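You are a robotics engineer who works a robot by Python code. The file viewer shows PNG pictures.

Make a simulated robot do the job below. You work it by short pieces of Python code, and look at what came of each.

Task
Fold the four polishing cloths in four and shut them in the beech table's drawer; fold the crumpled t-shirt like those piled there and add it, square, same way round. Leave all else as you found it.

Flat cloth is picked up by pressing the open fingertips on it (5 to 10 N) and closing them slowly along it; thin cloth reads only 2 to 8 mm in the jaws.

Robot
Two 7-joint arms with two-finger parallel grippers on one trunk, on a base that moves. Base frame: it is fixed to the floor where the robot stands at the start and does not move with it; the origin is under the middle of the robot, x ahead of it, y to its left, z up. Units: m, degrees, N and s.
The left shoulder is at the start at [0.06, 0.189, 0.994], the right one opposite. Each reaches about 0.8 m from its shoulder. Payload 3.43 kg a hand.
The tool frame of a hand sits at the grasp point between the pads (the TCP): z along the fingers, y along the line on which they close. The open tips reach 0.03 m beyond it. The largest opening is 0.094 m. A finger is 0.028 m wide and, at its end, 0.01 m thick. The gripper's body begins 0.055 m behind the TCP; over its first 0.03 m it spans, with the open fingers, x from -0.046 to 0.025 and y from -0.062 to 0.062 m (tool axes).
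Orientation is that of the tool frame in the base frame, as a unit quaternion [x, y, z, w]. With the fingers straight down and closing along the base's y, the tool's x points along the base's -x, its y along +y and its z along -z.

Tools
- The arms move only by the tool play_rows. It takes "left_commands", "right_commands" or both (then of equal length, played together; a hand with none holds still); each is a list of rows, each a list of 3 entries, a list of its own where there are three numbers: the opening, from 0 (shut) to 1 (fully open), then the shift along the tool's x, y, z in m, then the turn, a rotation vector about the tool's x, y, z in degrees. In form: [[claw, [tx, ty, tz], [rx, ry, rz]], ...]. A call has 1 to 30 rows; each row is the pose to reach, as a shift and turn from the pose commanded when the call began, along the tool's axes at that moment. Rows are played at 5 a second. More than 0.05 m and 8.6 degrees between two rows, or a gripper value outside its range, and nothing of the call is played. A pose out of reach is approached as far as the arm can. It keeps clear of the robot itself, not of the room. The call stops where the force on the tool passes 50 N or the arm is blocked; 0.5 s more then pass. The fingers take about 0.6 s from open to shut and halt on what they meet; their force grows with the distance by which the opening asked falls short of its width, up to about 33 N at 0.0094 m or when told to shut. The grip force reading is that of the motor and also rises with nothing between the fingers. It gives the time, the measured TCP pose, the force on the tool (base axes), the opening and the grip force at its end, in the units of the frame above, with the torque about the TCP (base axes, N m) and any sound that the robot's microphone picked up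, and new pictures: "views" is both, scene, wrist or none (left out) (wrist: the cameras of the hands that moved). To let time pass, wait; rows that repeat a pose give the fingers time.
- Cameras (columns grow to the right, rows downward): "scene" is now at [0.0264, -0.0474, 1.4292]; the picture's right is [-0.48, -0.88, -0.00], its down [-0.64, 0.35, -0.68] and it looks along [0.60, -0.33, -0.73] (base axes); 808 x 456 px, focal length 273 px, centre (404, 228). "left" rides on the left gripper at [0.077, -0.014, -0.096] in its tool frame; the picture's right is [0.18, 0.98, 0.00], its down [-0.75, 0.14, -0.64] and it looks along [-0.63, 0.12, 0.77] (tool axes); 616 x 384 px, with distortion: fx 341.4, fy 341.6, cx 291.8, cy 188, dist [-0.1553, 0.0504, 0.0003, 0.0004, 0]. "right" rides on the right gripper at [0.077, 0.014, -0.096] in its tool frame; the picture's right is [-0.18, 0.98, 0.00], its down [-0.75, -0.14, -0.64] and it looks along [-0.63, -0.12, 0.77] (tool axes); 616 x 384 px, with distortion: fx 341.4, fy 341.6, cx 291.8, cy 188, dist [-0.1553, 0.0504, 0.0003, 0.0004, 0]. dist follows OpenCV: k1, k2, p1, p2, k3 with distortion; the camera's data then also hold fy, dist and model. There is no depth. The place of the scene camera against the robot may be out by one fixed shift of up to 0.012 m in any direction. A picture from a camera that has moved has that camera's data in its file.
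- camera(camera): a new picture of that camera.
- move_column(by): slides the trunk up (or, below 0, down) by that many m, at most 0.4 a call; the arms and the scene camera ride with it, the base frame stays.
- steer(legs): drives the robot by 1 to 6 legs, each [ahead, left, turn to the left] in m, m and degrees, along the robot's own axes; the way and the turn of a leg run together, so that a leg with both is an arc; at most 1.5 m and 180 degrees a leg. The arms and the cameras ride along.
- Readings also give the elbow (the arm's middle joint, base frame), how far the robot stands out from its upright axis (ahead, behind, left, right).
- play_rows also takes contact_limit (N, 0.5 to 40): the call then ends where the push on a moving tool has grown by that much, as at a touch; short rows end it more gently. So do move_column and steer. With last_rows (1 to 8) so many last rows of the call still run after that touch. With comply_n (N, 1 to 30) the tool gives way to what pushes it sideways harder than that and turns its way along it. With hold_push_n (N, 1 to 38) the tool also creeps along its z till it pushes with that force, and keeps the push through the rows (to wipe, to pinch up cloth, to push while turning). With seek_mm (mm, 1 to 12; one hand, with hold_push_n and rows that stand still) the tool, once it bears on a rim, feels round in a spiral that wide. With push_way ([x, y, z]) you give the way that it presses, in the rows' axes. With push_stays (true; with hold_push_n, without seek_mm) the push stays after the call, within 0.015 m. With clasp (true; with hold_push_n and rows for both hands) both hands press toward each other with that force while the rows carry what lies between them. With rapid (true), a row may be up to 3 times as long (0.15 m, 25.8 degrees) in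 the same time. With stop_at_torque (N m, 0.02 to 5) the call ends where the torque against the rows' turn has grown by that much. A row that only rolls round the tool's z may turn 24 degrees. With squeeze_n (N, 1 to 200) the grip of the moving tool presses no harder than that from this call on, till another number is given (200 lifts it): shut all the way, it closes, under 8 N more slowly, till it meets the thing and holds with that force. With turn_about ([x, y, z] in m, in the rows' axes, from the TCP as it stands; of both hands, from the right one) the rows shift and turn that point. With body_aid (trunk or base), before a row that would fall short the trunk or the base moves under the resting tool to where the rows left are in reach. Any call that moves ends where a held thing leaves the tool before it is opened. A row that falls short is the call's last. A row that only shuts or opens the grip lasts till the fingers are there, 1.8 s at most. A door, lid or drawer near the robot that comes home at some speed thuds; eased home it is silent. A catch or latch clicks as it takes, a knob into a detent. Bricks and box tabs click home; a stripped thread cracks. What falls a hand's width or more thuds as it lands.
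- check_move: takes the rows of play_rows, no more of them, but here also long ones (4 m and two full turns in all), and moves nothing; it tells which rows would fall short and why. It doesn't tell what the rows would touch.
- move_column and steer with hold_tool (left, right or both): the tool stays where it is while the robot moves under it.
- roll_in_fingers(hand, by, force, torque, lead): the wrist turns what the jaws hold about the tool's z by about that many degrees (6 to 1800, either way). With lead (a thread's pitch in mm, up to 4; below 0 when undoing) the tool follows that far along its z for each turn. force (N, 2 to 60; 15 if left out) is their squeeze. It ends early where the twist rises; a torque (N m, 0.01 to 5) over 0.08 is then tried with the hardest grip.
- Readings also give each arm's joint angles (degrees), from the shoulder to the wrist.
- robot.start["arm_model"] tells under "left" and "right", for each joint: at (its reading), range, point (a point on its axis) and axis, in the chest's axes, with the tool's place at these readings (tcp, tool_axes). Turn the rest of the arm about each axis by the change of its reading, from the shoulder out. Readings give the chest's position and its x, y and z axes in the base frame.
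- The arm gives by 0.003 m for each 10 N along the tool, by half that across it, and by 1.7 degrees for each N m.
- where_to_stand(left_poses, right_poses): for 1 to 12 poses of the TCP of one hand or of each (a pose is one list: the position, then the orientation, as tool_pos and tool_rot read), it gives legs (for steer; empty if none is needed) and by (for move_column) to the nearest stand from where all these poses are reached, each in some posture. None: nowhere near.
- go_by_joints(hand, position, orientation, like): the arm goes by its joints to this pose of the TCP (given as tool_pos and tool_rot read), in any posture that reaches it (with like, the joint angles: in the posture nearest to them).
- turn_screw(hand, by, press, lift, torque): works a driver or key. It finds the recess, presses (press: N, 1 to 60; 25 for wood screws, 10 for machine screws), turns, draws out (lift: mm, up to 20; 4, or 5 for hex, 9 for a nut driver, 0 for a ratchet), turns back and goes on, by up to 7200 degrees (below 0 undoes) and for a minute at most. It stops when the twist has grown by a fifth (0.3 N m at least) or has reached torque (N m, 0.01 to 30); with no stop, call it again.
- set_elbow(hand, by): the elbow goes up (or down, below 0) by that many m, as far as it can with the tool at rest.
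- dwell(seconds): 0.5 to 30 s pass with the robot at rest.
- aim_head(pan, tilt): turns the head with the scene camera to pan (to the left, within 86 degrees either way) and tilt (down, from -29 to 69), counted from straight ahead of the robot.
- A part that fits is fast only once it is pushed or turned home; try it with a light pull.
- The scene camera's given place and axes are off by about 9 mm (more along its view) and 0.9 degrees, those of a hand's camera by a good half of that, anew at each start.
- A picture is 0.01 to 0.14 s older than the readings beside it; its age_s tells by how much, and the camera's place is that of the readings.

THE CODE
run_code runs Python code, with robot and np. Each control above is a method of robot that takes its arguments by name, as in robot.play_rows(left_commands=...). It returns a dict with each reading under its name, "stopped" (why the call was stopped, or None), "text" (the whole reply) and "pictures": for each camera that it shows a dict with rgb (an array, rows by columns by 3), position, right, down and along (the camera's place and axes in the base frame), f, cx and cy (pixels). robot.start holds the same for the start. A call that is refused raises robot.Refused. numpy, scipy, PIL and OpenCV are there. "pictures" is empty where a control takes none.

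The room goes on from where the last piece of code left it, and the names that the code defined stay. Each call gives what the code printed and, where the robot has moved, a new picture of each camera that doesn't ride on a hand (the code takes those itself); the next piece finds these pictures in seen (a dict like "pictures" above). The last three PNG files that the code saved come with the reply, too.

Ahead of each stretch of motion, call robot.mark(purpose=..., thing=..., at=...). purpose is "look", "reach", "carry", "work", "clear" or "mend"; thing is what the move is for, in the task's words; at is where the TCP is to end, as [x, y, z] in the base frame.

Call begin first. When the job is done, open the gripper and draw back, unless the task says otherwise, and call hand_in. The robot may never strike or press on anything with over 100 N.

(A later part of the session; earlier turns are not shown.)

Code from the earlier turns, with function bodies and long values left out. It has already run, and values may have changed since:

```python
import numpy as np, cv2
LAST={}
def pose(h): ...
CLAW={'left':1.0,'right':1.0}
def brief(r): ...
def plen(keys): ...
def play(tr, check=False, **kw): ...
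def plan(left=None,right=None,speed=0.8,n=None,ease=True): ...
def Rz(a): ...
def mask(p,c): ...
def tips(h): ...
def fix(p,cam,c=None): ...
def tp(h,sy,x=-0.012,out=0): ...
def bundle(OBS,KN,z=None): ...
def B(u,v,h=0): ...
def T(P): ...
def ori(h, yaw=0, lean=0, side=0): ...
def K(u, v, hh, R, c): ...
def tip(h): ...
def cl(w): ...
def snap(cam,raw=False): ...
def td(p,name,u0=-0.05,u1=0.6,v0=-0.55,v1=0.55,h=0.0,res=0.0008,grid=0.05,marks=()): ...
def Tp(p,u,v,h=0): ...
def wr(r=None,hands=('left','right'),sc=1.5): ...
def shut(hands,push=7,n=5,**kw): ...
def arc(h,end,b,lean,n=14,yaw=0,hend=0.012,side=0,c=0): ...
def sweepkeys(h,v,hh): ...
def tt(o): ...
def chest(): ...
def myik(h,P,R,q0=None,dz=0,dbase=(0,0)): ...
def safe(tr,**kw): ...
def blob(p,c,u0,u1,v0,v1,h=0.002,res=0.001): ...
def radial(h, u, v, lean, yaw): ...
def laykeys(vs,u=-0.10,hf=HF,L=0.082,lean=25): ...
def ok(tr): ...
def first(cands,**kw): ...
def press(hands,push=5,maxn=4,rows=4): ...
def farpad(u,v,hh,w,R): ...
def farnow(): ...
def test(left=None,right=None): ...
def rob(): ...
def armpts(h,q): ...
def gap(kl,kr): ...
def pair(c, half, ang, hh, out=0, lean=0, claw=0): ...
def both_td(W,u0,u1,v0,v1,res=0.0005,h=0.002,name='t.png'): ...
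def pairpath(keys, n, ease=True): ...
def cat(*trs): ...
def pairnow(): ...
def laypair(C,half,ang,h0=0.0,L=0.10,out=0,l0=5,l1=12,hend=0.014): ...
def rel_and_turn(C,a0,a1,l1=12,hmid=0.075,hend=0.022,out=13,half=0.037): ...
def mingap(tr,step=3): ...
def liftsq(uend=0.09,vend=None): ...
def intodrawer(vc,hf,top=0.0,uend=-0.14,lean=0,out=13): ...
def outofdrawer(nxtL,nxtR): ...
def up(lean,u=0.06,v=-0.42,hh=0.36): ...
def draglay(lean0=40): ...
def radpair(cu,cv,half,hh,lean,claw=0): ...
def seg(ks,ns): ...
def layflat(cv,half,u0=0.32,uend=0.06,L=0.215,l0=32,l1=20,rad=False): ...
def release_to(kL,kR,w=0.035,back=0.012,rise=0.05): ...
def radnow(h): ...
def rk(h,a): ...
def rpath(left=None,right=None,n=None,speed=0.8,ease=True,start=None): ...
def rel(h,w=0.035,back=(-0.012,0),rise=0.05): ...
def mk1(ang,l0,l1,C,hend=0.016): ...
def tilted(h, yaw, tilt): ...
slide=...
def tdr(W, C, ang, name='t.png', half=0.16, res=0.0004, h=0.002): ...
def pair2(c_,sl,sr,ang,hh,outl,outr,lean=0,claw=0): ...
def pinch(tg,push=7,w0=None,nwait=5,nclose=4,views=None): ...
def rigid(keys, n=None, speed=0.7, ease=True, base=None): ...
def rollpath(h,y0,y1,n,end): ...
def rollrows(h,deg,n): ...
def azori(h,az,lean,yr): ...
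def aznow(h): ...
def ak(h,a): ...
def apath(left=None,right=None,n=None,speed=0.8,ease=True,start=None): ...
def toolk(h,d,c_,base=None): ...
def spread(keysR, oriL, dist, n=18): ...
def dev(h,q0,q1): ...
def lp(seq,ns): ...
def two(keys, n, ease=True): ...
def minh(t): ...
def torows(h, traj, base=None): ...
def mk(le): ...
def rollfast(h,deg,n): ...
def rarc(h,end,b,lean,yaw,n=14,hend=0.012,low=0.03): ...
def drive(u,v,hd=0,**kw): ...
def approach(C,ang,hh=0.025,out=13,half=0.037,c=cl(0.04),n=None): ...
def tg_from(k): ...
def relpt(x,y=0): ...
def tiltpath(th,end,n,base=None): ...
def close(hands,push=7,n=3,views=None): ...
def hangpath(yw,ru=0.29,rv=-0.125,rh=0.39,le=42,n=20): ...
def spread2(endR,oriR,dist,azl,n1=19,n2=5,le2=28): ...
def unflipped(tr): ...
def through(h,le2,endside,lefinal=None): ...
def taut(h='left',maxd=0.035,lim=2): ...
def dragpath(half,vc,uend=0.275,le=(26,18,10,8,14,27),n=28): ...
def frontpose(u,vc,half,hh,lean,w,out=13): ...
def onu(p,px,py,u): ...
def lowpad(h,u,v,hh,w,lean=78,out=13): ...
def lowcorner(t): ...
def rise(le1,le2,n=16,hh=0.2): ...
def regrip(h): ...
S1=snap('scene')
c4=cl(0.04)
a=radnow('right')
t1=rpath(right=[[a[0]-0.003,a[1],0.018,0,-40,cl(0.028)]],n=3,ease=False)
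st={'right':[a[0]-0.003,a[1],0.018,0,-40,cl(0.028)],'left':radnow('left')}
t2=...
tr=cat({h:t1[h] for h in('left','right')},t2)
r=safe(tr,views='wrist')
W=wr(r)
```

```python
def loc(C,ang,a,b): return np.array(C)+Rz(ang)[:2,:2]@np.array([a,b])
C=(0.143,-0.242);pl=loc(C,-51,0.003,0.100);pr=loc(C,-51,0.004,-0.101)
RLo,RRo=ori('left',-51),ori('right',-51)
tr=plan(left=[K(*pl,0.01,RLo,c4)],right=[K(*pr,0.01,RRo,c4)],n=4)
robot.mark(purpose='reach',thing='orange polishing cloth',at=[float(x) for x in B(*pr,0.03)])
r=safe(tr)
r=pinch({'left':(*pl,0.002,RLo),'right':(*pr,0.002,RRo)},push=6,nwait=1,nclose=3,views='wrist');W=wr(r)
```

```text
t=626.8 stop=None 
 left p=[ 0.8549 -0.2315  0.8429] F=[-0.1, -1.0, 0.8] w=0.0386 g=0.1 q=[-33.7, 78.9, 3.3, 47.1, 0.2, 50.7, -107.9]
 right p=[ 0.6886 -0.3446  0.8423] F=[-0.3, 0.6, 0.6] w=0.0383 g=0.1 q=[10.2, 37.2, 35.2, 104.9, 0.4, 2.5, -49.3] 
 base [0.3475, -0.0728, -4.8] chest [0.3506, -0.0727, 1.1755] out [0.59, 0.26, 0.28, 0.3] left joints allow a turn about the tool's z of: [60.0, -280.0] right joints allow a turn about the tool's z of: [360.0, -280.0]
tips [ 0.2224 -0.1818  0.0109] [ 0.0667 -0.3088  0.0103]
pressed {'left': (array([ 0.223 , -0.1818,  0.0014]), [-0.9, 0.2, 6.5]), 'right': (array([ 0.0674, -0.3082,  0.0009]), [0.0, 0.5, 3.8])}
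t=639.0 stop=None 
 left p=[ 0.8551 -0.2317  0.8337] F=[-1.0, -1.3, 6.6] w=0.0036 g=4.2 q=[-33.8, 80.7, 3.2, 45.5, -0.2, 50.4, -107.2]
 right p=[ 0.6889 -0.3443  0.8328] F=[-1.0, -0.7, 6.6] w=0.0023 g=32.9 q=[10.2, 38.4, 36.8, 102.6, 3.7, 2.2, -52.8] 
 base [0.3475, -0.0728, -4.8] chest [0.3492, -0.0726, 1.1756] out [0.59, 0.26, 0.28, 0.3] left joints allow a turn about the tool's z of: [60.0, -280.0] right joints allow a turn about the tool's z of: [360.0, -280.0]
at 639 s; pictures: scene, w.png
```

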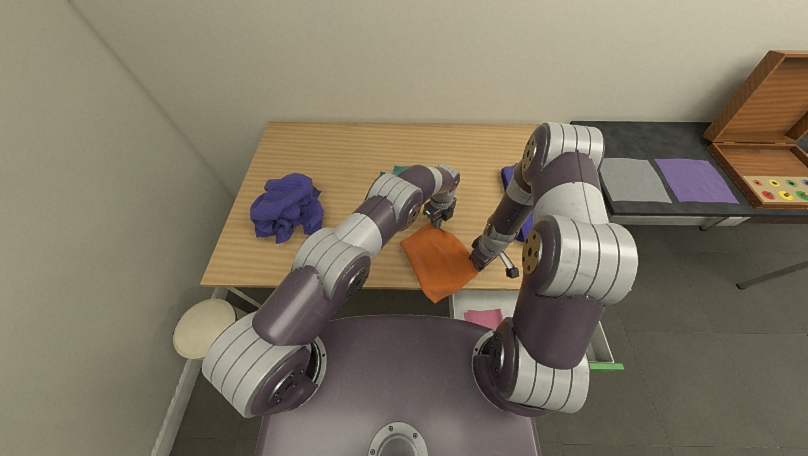

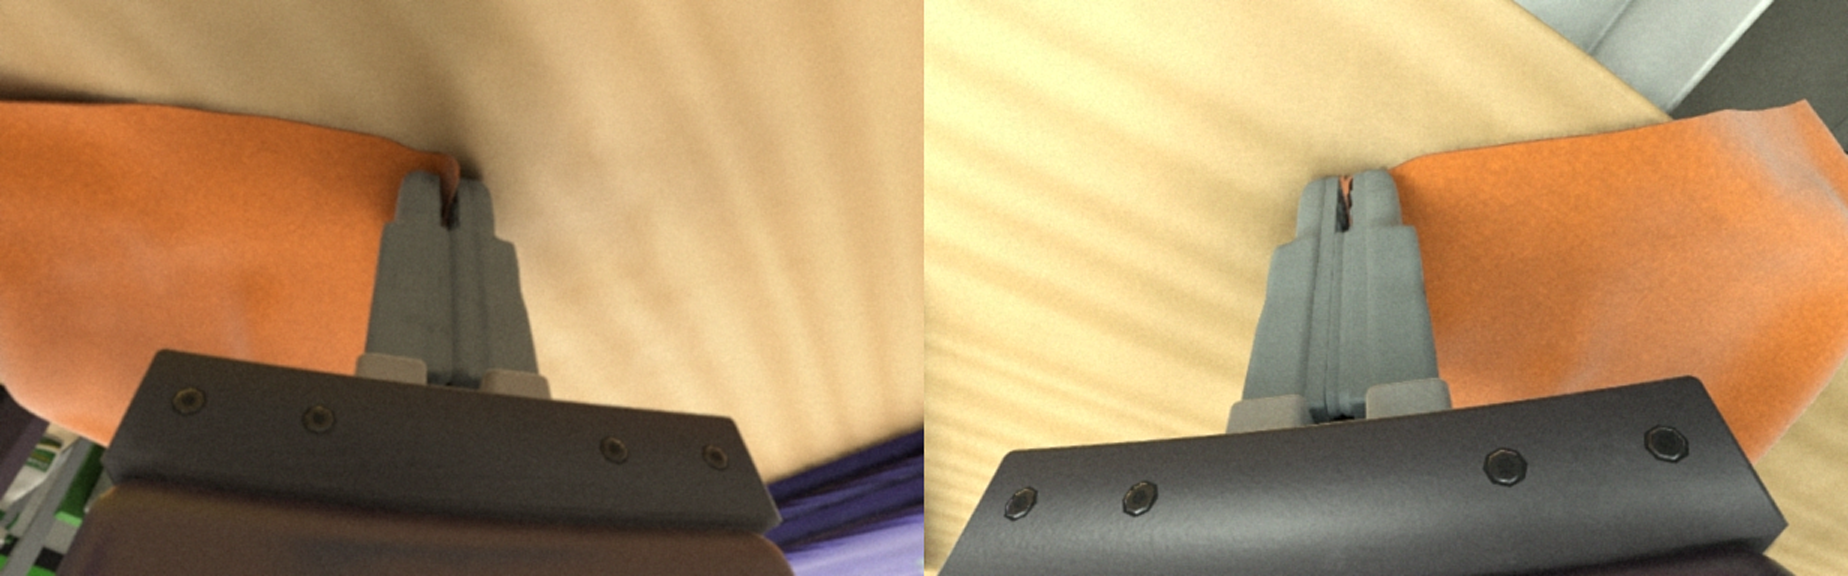

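```python
r=regrip('left')
def radpair(keys,n,ease=True):
    # keys: u,v,half,ang,h,lean,claw ; hands lean in their arm's plane, jaws across the line
    pn=pairnow();aL,aR=radnow('left'),radnow('right')
    A=np.array([[*pn,aL[3],aR[3],aL[4],aR[4],CLAW['left']]]+[[k[0],k[1],k[2],k[3],k[4],k[5],k[5],k[3],k[3],k[6]] for k in keys],float)
    def at(a):
        e=Rz(a[3])[:2,:2]@np.array([0,a[2]])
        return rk('left',[a[0]+e[0],a[1]+e[1],a[4],a[5],a[7],a[9]]),rk('right',[a[0]-e[0],a[1]-e[1],a[4],a[6],a[8],a[9]])
    d=np.r_[0,np.cumsum([max(plen([at(a)[0],at(b)[0]]),plen([at(a)[1],at(b)[1]]),0.05) for a,b in zip(A[:-1],A[1:])])]
    t=np.arange(1,n+1)/n
    if ease:t=0.6*t+0.4*(3*t*t-2*t**3)
    rows=[at([np.interp(x*d[-1],d,A[:,j]) for j in range(10)]) for x in t]
    return {'left':[a[0] for a in rows],'right':[a[1] for a in rows]}
pn=pairnow();print(pn)
hf=pn[2]-0.0005
tr=radpair([[0.135,-0.225,hf,-45,0.06,2,0],[0.12,-0.15,hf,-22,0.17,10,0],[0.12,-0.068,hf,0,0.28,22,0]],16)
print(mingap(tr))
robot.mark(purpose='work',thing='orange polishing cloth (spread it)',at=[float(x) for x in tr['right'][-1][0]])
r=safe(tr,views='wrist');W=wr(r)
```

```text
t=640.5 stop=None 
 left p=[ 0.8552 -0.231   0.8335] F=[-0.8, -1.7, 5.1] w=0.0023 g=32.7 q=[-33.8, 80.7, 3.1, 45.4, -0.4, 50.6, -107.1]
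 right p=[ 0.6889 -0.3443  0.8328] F=[-1.1, 0.0, 6.6] w=0.0023 g=32.9 q=[10.2, 38.4, 36.8, 102.6, 3.6, 2.2, -52.8] 
 base [0.3475, -0.0728, -4.8] chest [0.3494, -0.0727, 1.1756] out [0.59, 0.26, 0.28, 0.3] left joints allow a turn about the tool's z of: [60.0, -280.0]
[np.float64(0.1449157253971326), np.float64(-0.2447137191004137), np.float64(0.10065138536953178), np.float64(-50.72218551268737), np.float64(0.0011503000624729647)]
0.108
t=644.8 stop=None 
 left p=[ 0.7618 -0.0047  1.1076] F=[-0.1, -0.8, 0.5] w=0.0023 g=33.4 q=[-14.1, -2.5, 19.6, 120.8, 0.8, 20.2, -77.2]
 right p=[ 0.7423 -0.2091  1.1077] F=[-0.5, 0.7, 0.4] w=0.0023 g=32.5 q=[-13.9, -2.0, 17.9, 122.6, -0.6, 19.5, -75.4] 
 base [0.3475, -0.0728, -4.8] chest [0.3491, -0.0714, 1.1756] out [0.43, 0.26, 0.27, 0.27] left joints allow a turn about the tool's z of: [90.0, -250.0] right joints allow a turn about the tool's z of: [240.0, -90.0]
tips [0.1208 0.0333 0.2778] [ 0.1193 -0.1666  0.2779]
at 645 s; pictures: scene, w.png
```

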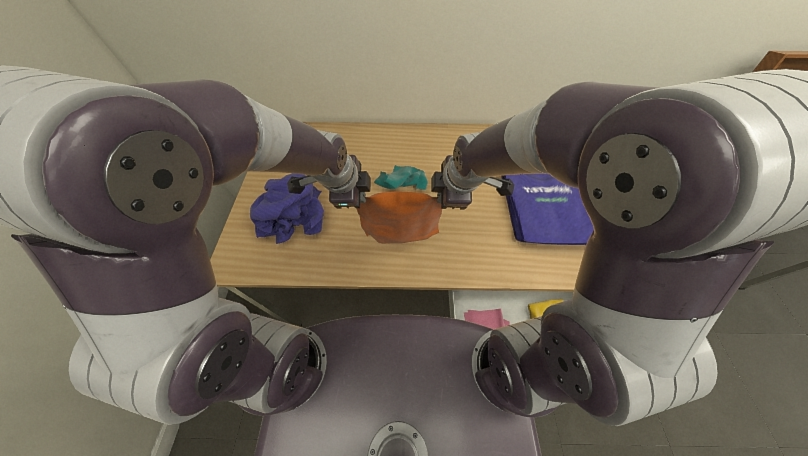

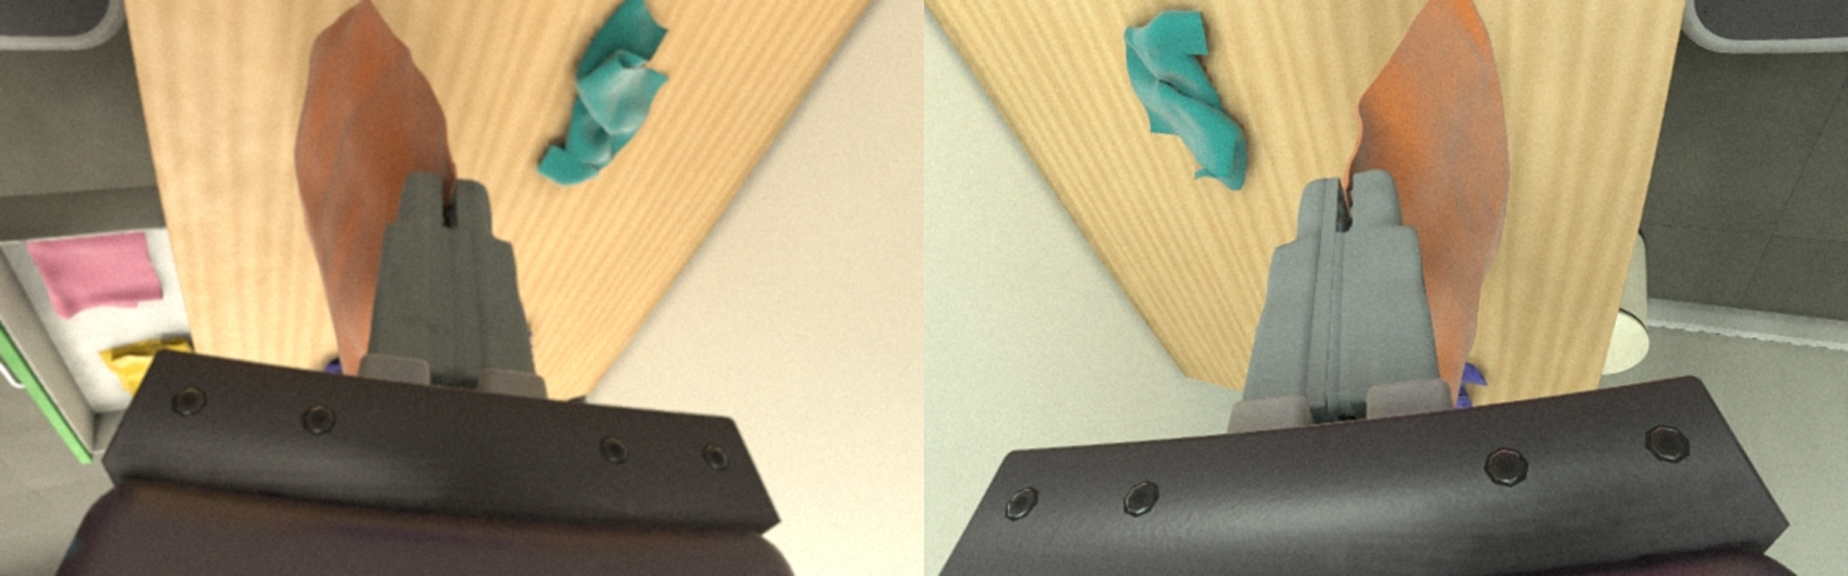

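```python
robot.mark(purpose='work',thing='orange polishing cloth (spread it)',at=[float(x) for x in B(0.275,-0.15,0.055)])
r=drive(-0.40,-0.05)
hf=pairnow()[2]
r=first([dragpath(hf,-0.05),dragpath(hf,-0.05,le=(26,20,14,12,16,27)),dragpath(hf,-0.05,le=(22,10,2,2,10,27))],views='wrist')
W=wr(r);S1=snap('scene');W['scene']=S1
both_td(W,0.0,0.36,-0.22,0.12,res=0.0006,h=0.003)
```

```text
stopped None rob [-0.3977 -0.049   0.    ]
variant 0
t=654.3 stop=None 
 left p=[ 0.9148 -0.0018  0.8546] F=[0.2, -0.9, 0.8] w=0.0023 g=32.9 q=[-8.6, 67.8, 15.8, 55.1, -1.3, 14.2, -80.1]
 right p=[ 0.8964 -0.2049  0.8547] F=[-0.3, 0.8, 0.3] w=0.0023 g=33.0 q=[-8.0, 68.2, 14.2, 57.0, -0.1, 13.7, -81.9] 
 base [0.2487, -0.0453, -5.0] chest [0.25, -0.0447, 1.1762] out [0.68, 0.25, 0.26, 0.26] left joints allow a turn about the tool's z of: [90.0, -250.0] right joints allow a turn about the tool's z of: [250.0, -90.0]
tips [0.2756 0.0505 0.0259] [ 0.2749 -0.1497  0.0259]
at 656 s; pictures: scene, w.png, t.png
```

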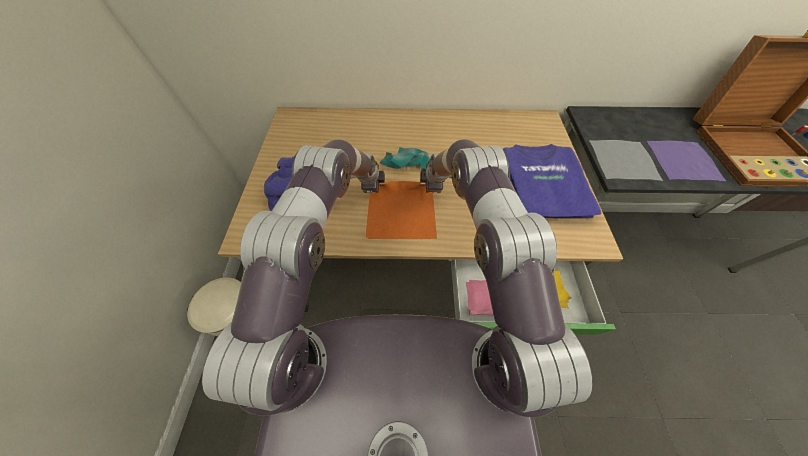

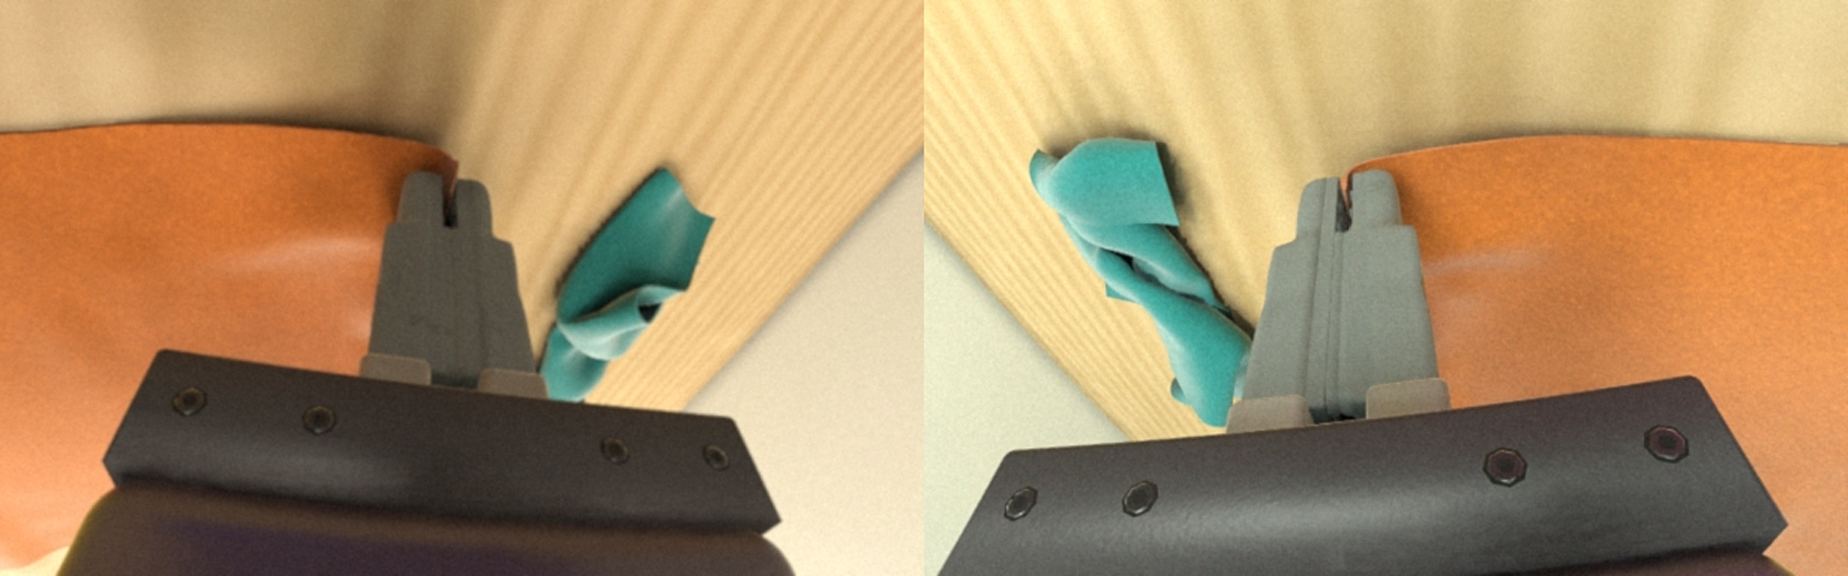

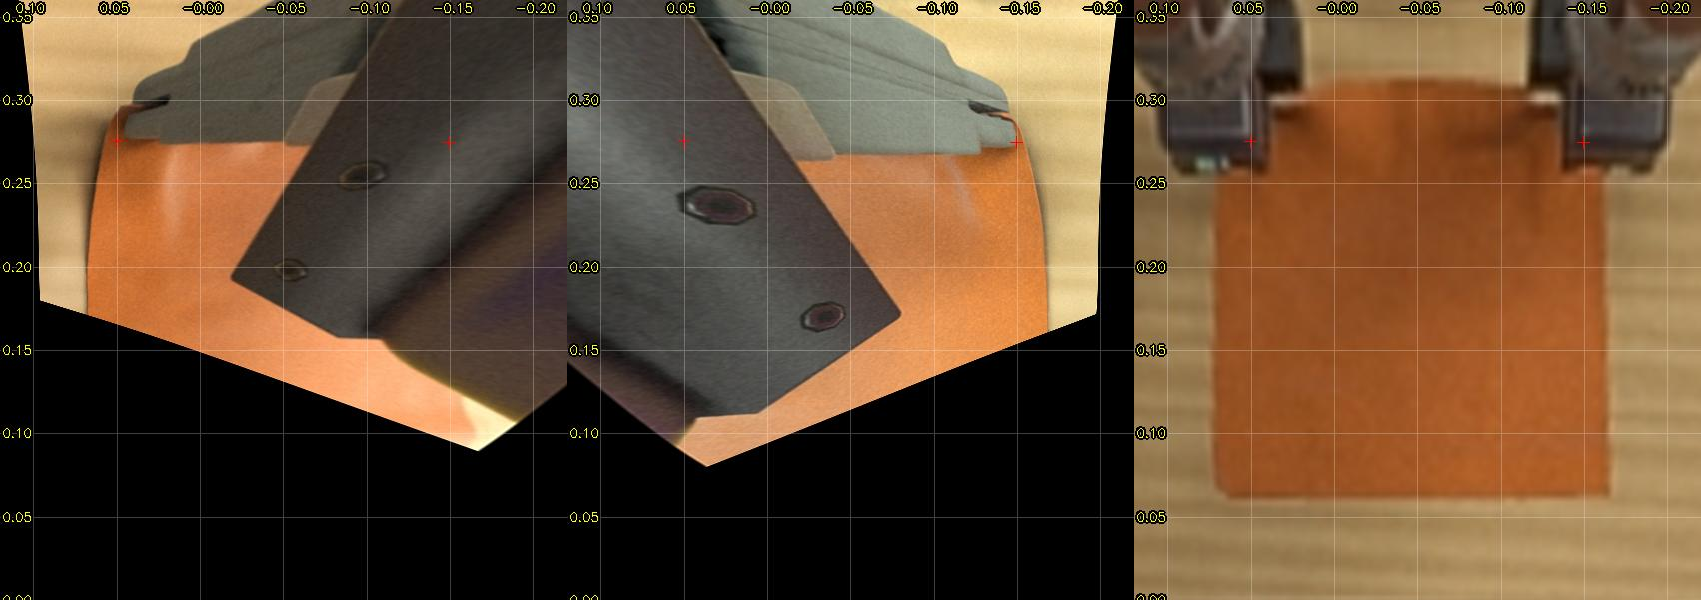

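```python
TEAL=dict(W)
tr={'left':rarc('left',(0.083,0.0515),0.064,30,0,low=0.02),'right':rarc('right',(0.083,-0.1485),0.064,30,0,low=0.02)}
part={h:tr[h][:13] for h in tr};print(T(part['left'][-1][0]+0.03*part['left'][-1][1][:,2]))
robot.mark(purpose='work',thing='orange polishing cloth (first fold)',at=[float(x) for x in tr['right'][-1][0]])
r=safe(part,views='wrist');W=wr(r);S1=snap('scene');W['scene']=S1
both_td(W,0.0,0.26,-0.2,0.11,res=0.0005,h=0.002)
```

```text
[0.1064 0.0514 0.0307]
t=659.8 stop=None 
 left p=[0.7468 0.0157 0.8616] F=[0.0, -0.7, 0.4] w=0.0023 g=32.8 q=[-11.2, 25.2, 61.5, 76.8, -0.8, -13.5, -78.3]
 right p=[ 0.7273 -0.19    0.8582] F=[-0.3, 0.9, 0.5] w=0.0023 g=33.0 q=[-11.2, 43.8, 28.4, 101.7, 0.4, -24.2, -78.8] 
 base [0.2486, -0.0453, -5.0] chest [0.2487, -0.0447, 1.1718] out [0.52, 0.25, 0.27, 0.27] left joints allow a turn about the tool's z of: [90.0, -250.0] right joints allow a turn about the tool's z of: [250.0, -90.0]
tips [0.1079 0.0522 0.0336] [ 0.1066 -0.1485  0.0303]
at 660 s; pictures: scene, w.png, t.png
```

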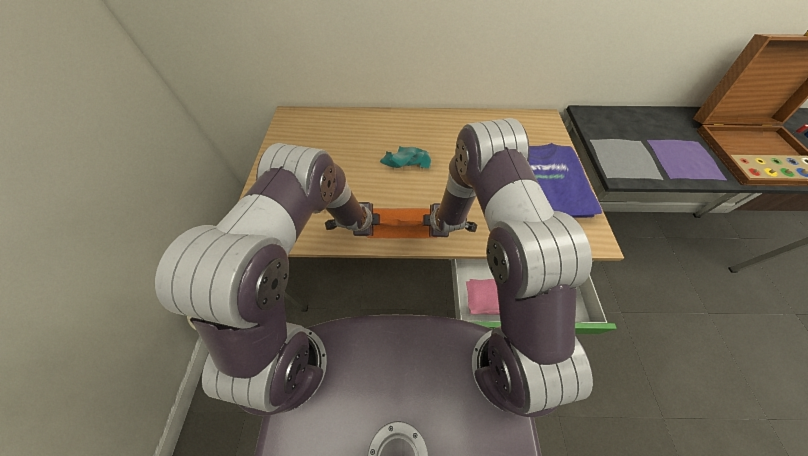

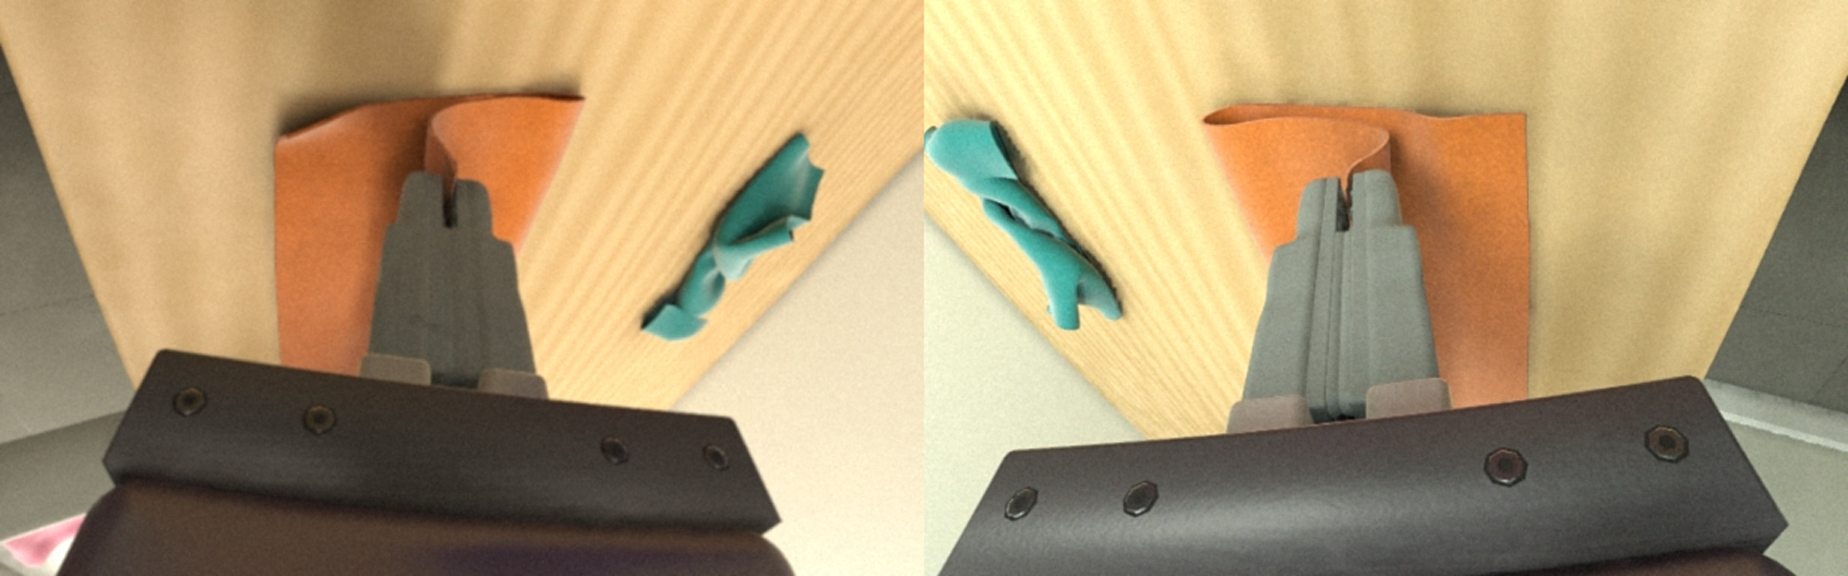

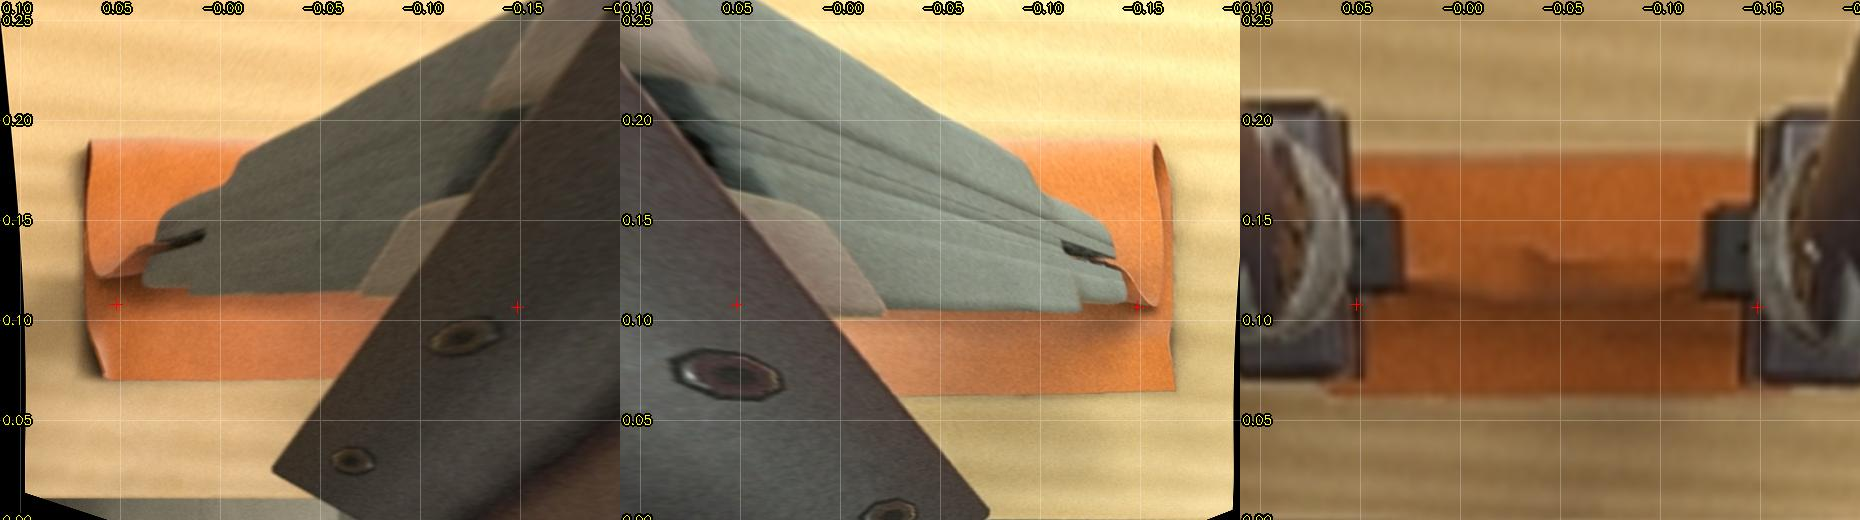

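```python
c=cl(0.028)
vL,vR=0.052,-0.1495
a=rpath(left=[[0.092,vL,0.017,30,0,0],[0.078,vL,0.011,30,0,0]],right=[[0.091,vR,0.017,30,0,0],[0.077,vR,0.011,30,0,0]],n=4,ease=False)
robot.mark(purpose='work',thing='orange polishing cloth (first fold)',at=[float(x) for x in a['right'][-1][0]])
r=safe(a)
def relrows(h,u,v):
    return [rk(h,x) for x in ([u-0.001,v,0.0125,30,0,cl(0.012)],[u-0.004,v,0.015,30,0,cl(0.022)],[u-0.012,v,0.016,30,0,c],[u-0.024,v,0.016,30,0,c],[u-0.034,v,0.02,30,0,c],[u-0.038,v,0.035,29,0,c],[u-0.03,v,0.06,27,0,c])]
b={'left':relrows('left',0.078,vL),'right':relrows('right',0.077,vR)}
print(minh(b['left']),minh(b['right']))
robot.mark(purpose='clear',thing='orange polishing cloth',at=[float(x) for x in b['right'][-1][0]])
r=safe(b,views='wrist');W=wr(r);S1=snap('scene');W['scene']=S1
both_td(W,0.0,0.26,-0.2,0.11,res=0.0005,h=0.002)
```

```text
t=661.2 stop=None 
 left p=[0.717  0.0187 0.8388] F=[0.3, -0.7, 0.2] w=0.0023 g=32.8 q=[-11.9, 25.6, 65.4, 78.8, -0.8, -19.7, -77.5]
 right p=[ 0.6975 -0.1885  0.8392] F=[-0.2, 0.8, 0.5] w=0.0023 g=33.5 q=[-11.9, 44.5, 32.0, 104.0, 0.3, -30.5, -78.5] 
 base [0.2487, -0.0453, -5.0] chest [0.2485, -0.0447, 1.1718] out [0.49, 0.25, 0.27, 0.27] left joints allow a turn about the tool's z of: [90.0, -250.0] right joints allow a turn about the tool's z of: [250.0, -90.0]
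tips [0.0779 0.0524 0.0108] [ 0.0766 -0.1495  0.0112]
[0.053 0.006] [0.053 0.006]
t=663.3 stop=None 
 left p=[0.6879 0.0205 0.8883] F=[0.0, -0.9, 0.7] w=0.0261 g=0.0 q=[-13.1, 12.8, 64.3, 90.6, 0.4, -15.0, -76.9]
 right p=[ 0.6696 -0.186   0.8878] F=[0.0, 1.0, 0.5] w=0.0267 g=0.1 q=[-12.9, 33.5, 31.2, 113.7, 0.7, -25.5, -77.6] 
 base [0.2487, -0.0453, -5.0] chest [0.2483, -0.0446, 1.1718] out [0.47, 0.25, 0.27, 0.27] left joints allow a turn about the tool's z of: [90.0, -250.0] right joints allow a turn about the tool's z of: [250.0, -90.0]
tips [0.0476 0.0518 0.0596] [ 0.0473 -0.1496  0.0591]
at 663 s; pictures: scene, w.png, t.png
```

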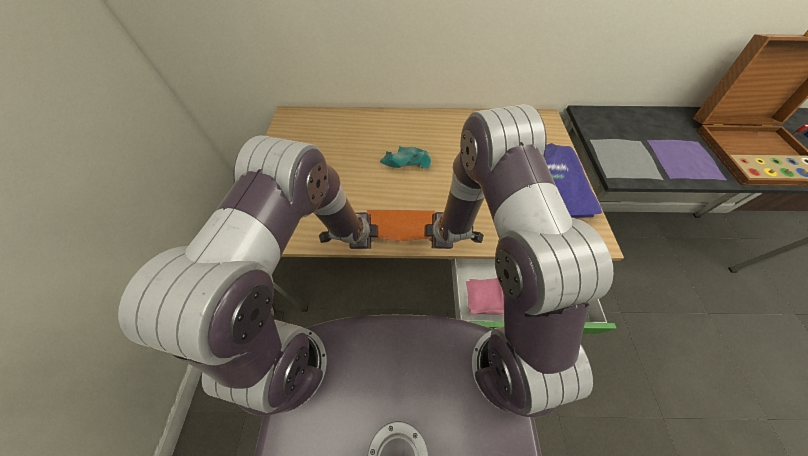

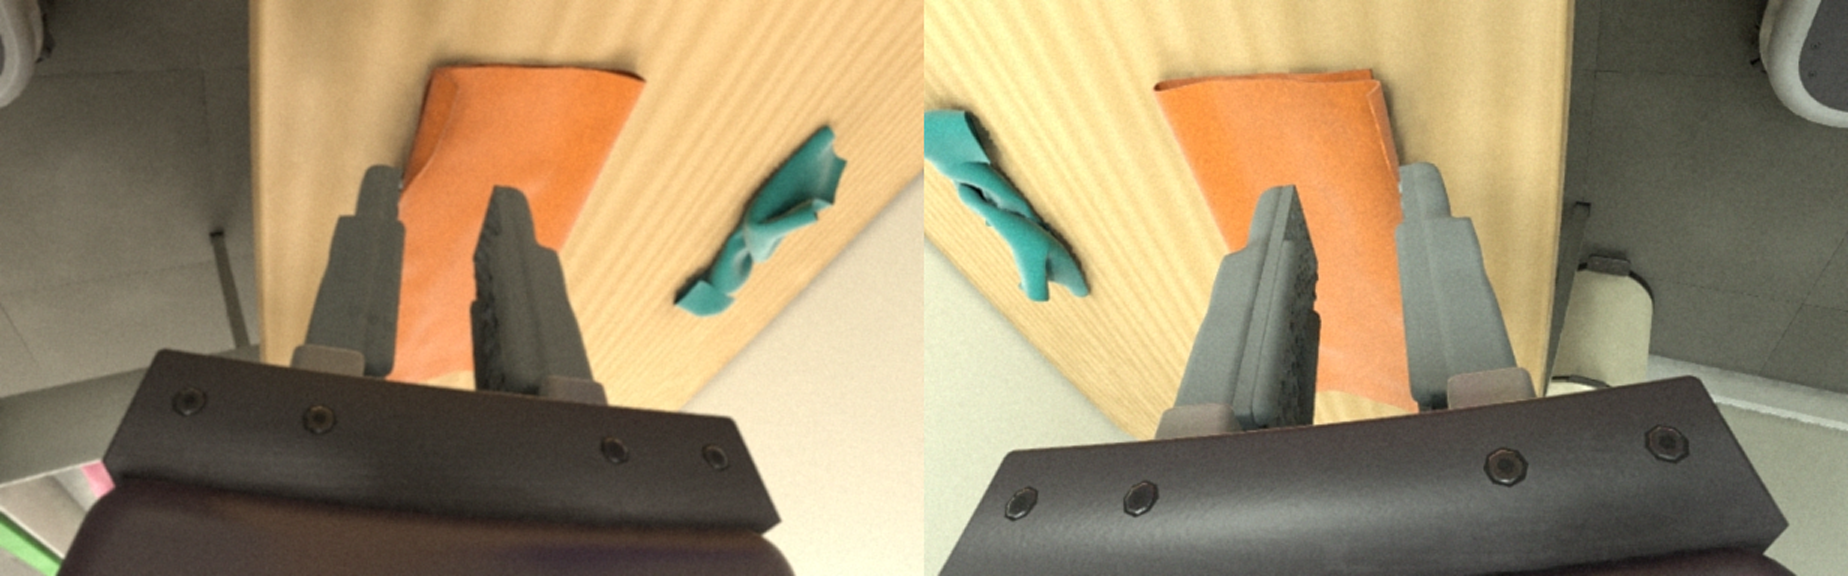

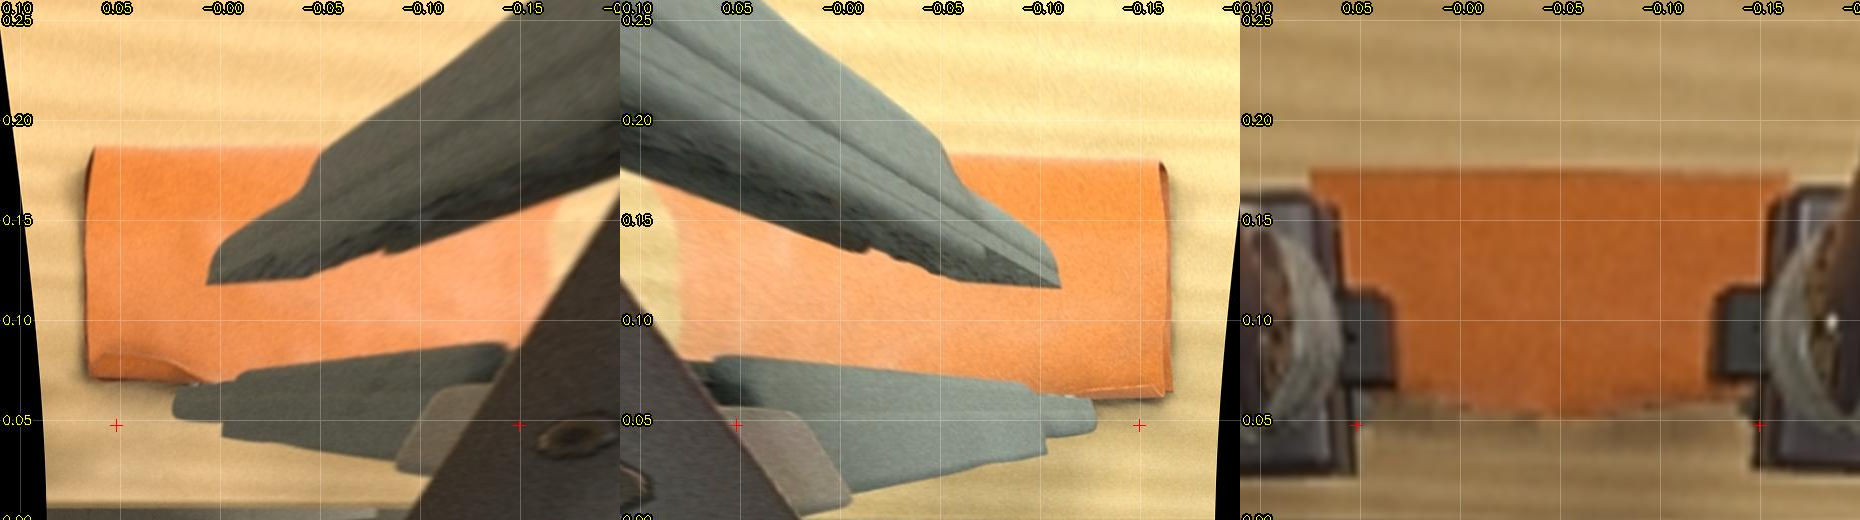

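```python
cw=cl(0.088)
def toturn(uc,vc,n=16):
    return rpath(right=[[0.085,-0.10,0.07,14,-45,cl(0.06)],[uc-0.003,vc,0.04,3,-85,cw],[uc,vc,0.012,0,-89,cw]],left=[[0.03,0.10,0.10,36,0,cl(0.04)],[0.03,0.13,0.11,42,0,cl(0.05)]],n=n)
tr=toturn(0.119,-0.047);print(mingap(tr))
robot.mark(purpose='reach',thing='orange polishing cloth (turn the strip)',at=[float(x) for x in tr['right'][-1][0]])
r=first([tr,toturn(0.119,-0.047,20)],views='wrist');W=wr(r)
```

```text
0.099
variant 0
t=668.0 stop=None 
 left p=[0.6708 0.098  0.934 ] F=[-0.1, -1.0, 0.4] w=0.0495 g=0.1 q=[-1.8, -2.8, 72.5, 105.2, 0.0, -37.2, -88.6]
 right p=[ 0.7642 -0.0882  0.845 ] F=[-0.5, 0.6, 0.5] w=0.0878 g=0.1 q=[-22.3, 65.9, 7.9, 69.9, 0.3, 36.3, 21.2] 
 base [0.2487, -0.0453, -5.0] chest [0.2482, -0.0441, 1.1717] out [0.57, 0.25, 0.28, 0.27] left joints allow a turn about the tool's z of: [80.0, -260.0] right joints allow a turn about the tool's z of: [150.0, -190.0]
tips [0.0305 0.1299 0.1097] [ 0.1196 -0.0468  0.013 ]
at 668 s; pictures: scene, w.png
```

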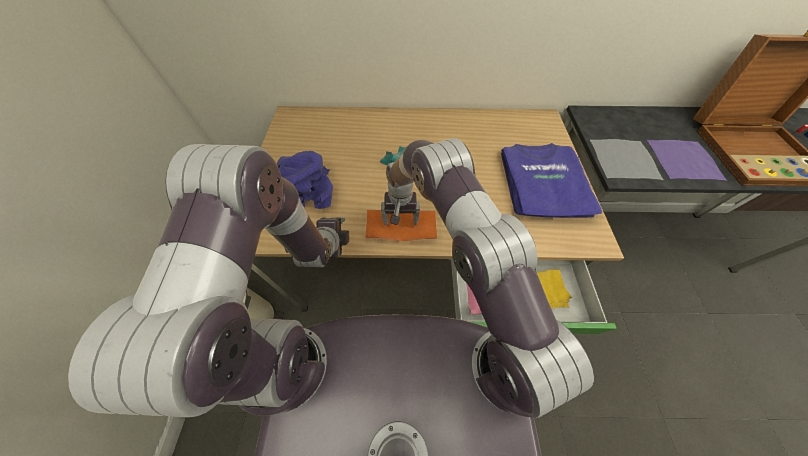

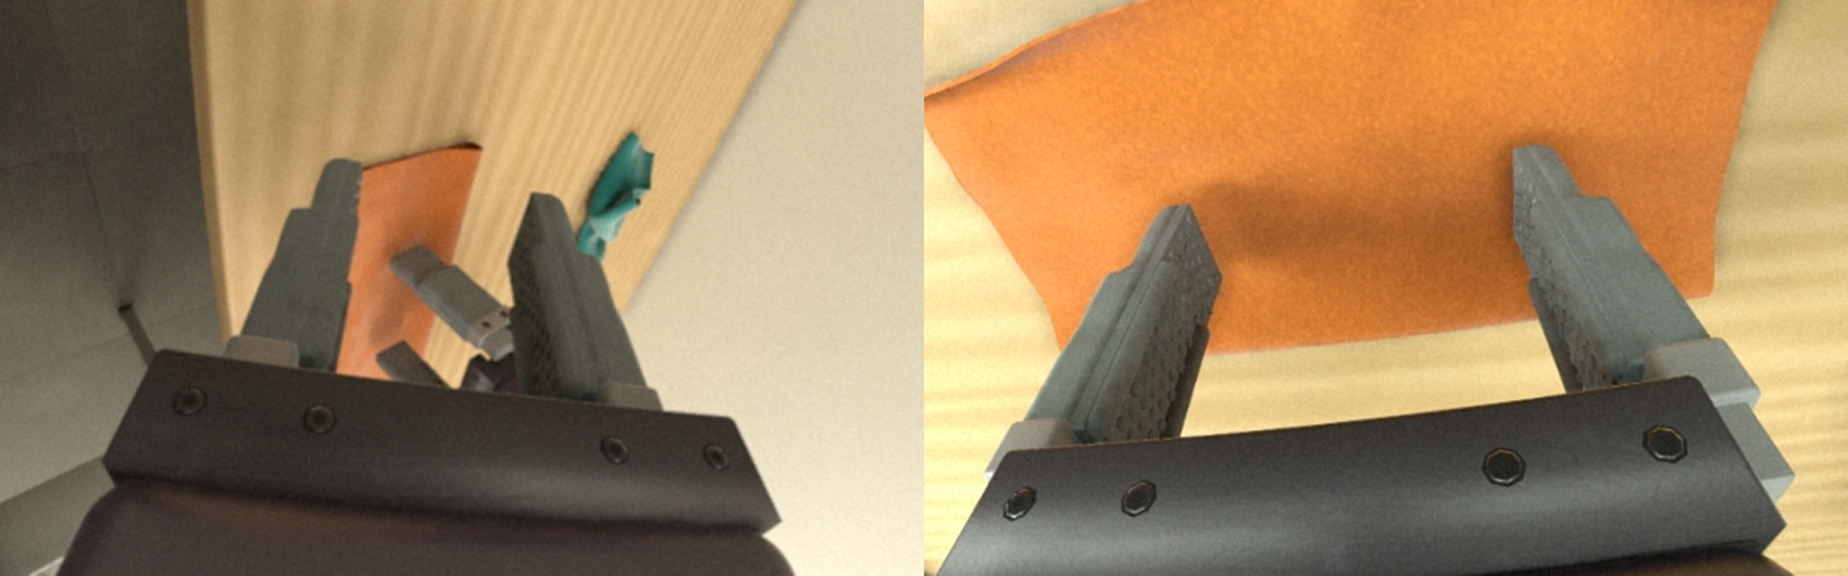

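```python
robot.mark(purpose='work',thing='orange polishing cloth (turn the strip)',at=[float(x) for x in B(0.092,-0.05,0.033)])
R=ori('right',-89)
r=play({'right':[K(0.119,-0.047,hh,R,cw) for hh in (0.007,0.004)]},hold_push_n=5)
if r['right_wrist_force'][2]<3.2: r=press(['right'],push=5)
print(tip('right'),r['right_wrist_force'])
tr=slide([(0.125,-0.05,-50),(0.12,-0.05,-10),(0.092,-0.05,0)],16)
print(ok(tr))
r=play(tr,hold_push_n=4.5,views='wrist');brief(r);print(tip('right'))
W=wr(r);W['left']=snap('left');S1=snap('scene');W['scene']=S1
both_td(W,-0.06,0.26,-0.17,0.07,res=0.0005,h=0.003)
```

```text
pressed {'right': (array([ 0.1192, -0.0472,  0.0013]), [-0.4, 1.6, 4.9])}
[ 0.1192 -0.0472  0.0013] [-0.4, 1.6, 4.9]
(True, 'every row is in reach')
t=673.5 stop=None 
 left p=[0.6707 0.0977 0.9345] F=[-0.1, -1.0, 0.8] w=0.0495 g=0.0 q=[-1.9, -2.8, 72.4, 105.2, 0.1, -37.1, -88.6]
 right p=[ 0.7367 -0.0888  0.8329] F=[-0.7, -0.4, 6.4] w=0.0878 g=0.1 q=[-23.3, 61.9, 12.9, 74.9, 0.2, 30.1, -67.0] 
 base [0.2487, -0.0453, -5.0] chest [0.2478, -0.0441, 1.1718] out [0.55, 0.25, 0.28, 0.28] right joints allow a turn about the tool's z of: [240.0, -100.0]
[ 0.0924 -0.0498  0.0009]
at 674 s; pictures: scene, w.png, t.png
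```

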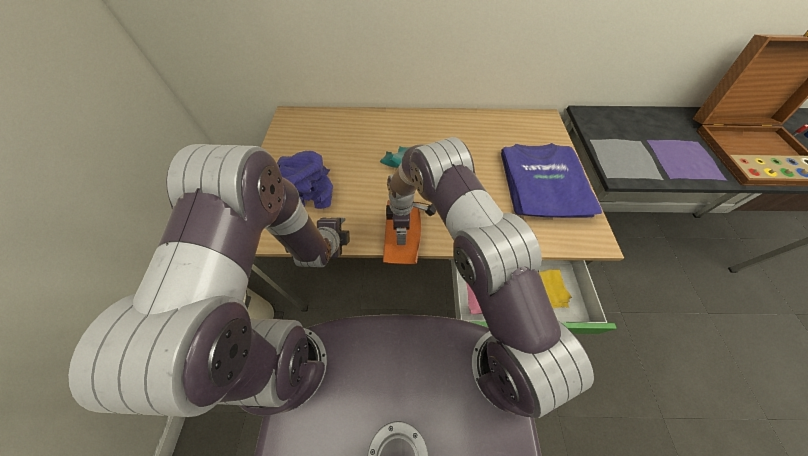

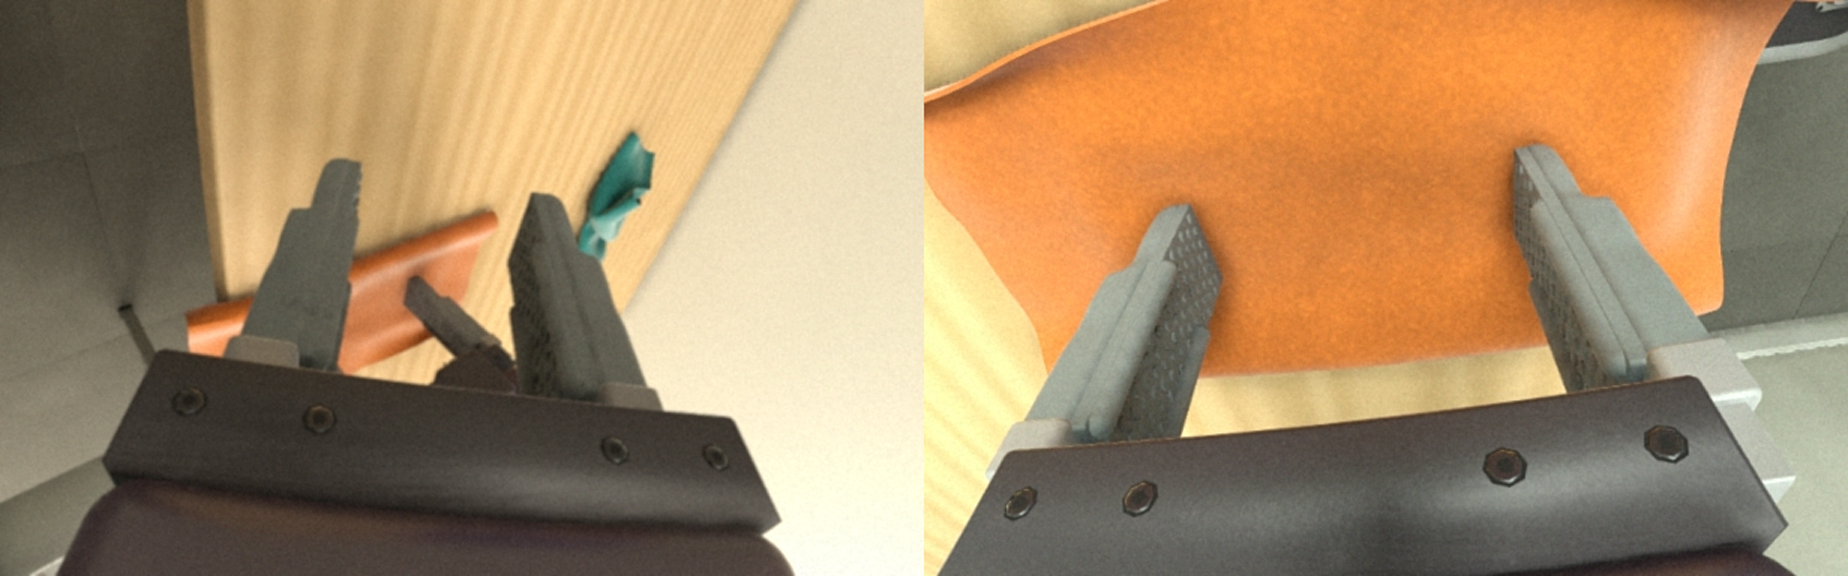

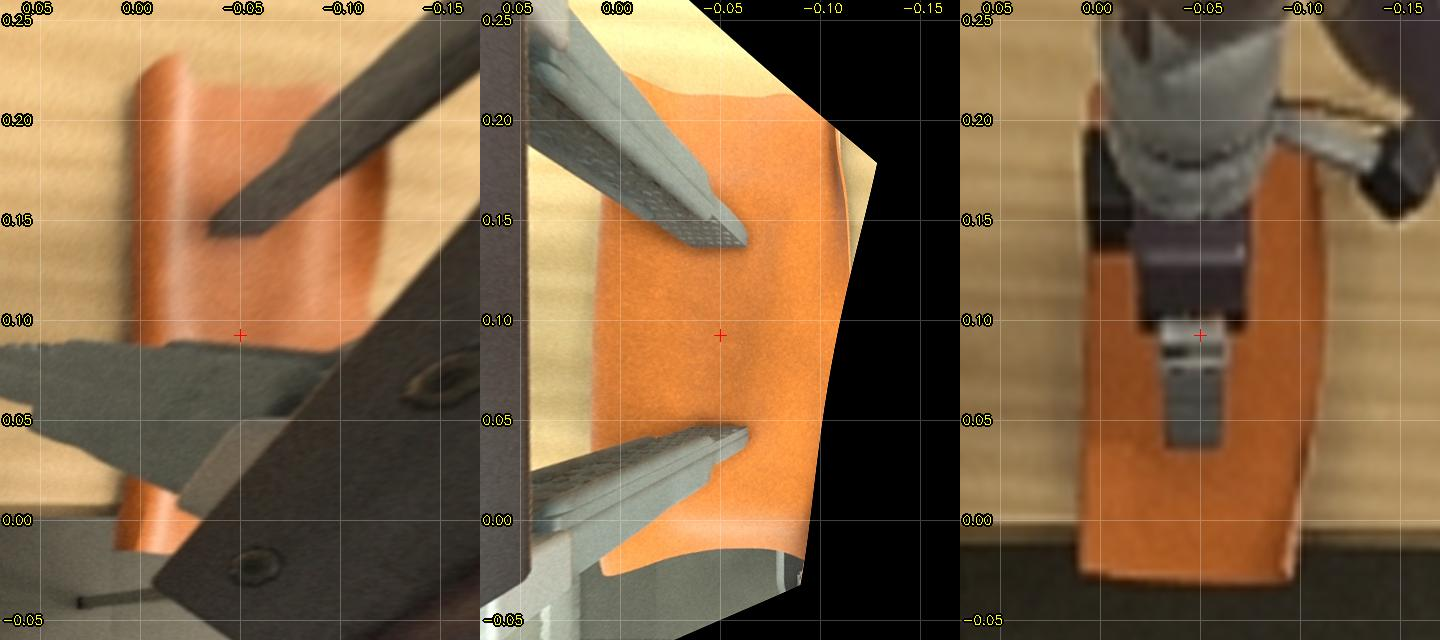

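```python
robot.mark(purpose='reach',thing='orange polishing cloth',at=[float(x) for x in B(-0.07,-0.09,0.0)])
tr=rpath(right=[[0.092,-0.052,0.03,2,0,cw],[0.08,-0.09,0.08,18,0,cl(0.06)]],n=6)
r=safe(tr)
r=drive(-0.525,-0.046)
vL,vR=-0.006,-0.085
def tofront(n=18,le1=45):
    aR=radnow('right')
    kR=[rk('right',[-0.065,-0.095,0.05,le1,0,cl(0.05)]),lowpad('right',-0.055,vR,-0.027,0.05)]
    kL=[rk('left',[-0.08,0.04,0.04,62,0,cl(0.05)]),lowpad('left',-0.055,vL,-0.027,0.05)]
    return plan(left=kL,right=kR,n=n)
tr=tofront();print(ok(tr),mingap(tr),tip('left'),tip('right'))
```

```text
t=675.3 stop=None 
 left p=[0.6711 0.0974 0.9346] F=[-0.2, -0.9, 0.7] w=0.0495 g=0.1 q=[-1.9, -2.8, 72.4, 105.2, 0.1, -37.0, -88.6]
 right p=[ 0.7116 -0.131   0.9101] F=[-0.3, 0.6, 0.5] w=0.0587 g=0.0 q=[-19.1, 36.0, 24.0, 100.7, 4.3, 1.3, -75.1] 
 base [0.2487, -0.0453, -5.0] chest [0.2481, -0.0445, 1.1716] out [0.52, 0.25, 0.28, 0.27] right joints allow a turn about the tool's z of: [360.0, -260.0]
tips [0.0308 0.1294 0.1103] [ 0.0797 -0.091   0.0795]
stopped None rob [-0.5255 -0.0434  0.1   ]
(True, 'every row is in reach') 0.034 [-0.0986  0.1332  0.1105] [-0.0492 -0.0864  0.0793]
at 677 s; pictures: scene
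```

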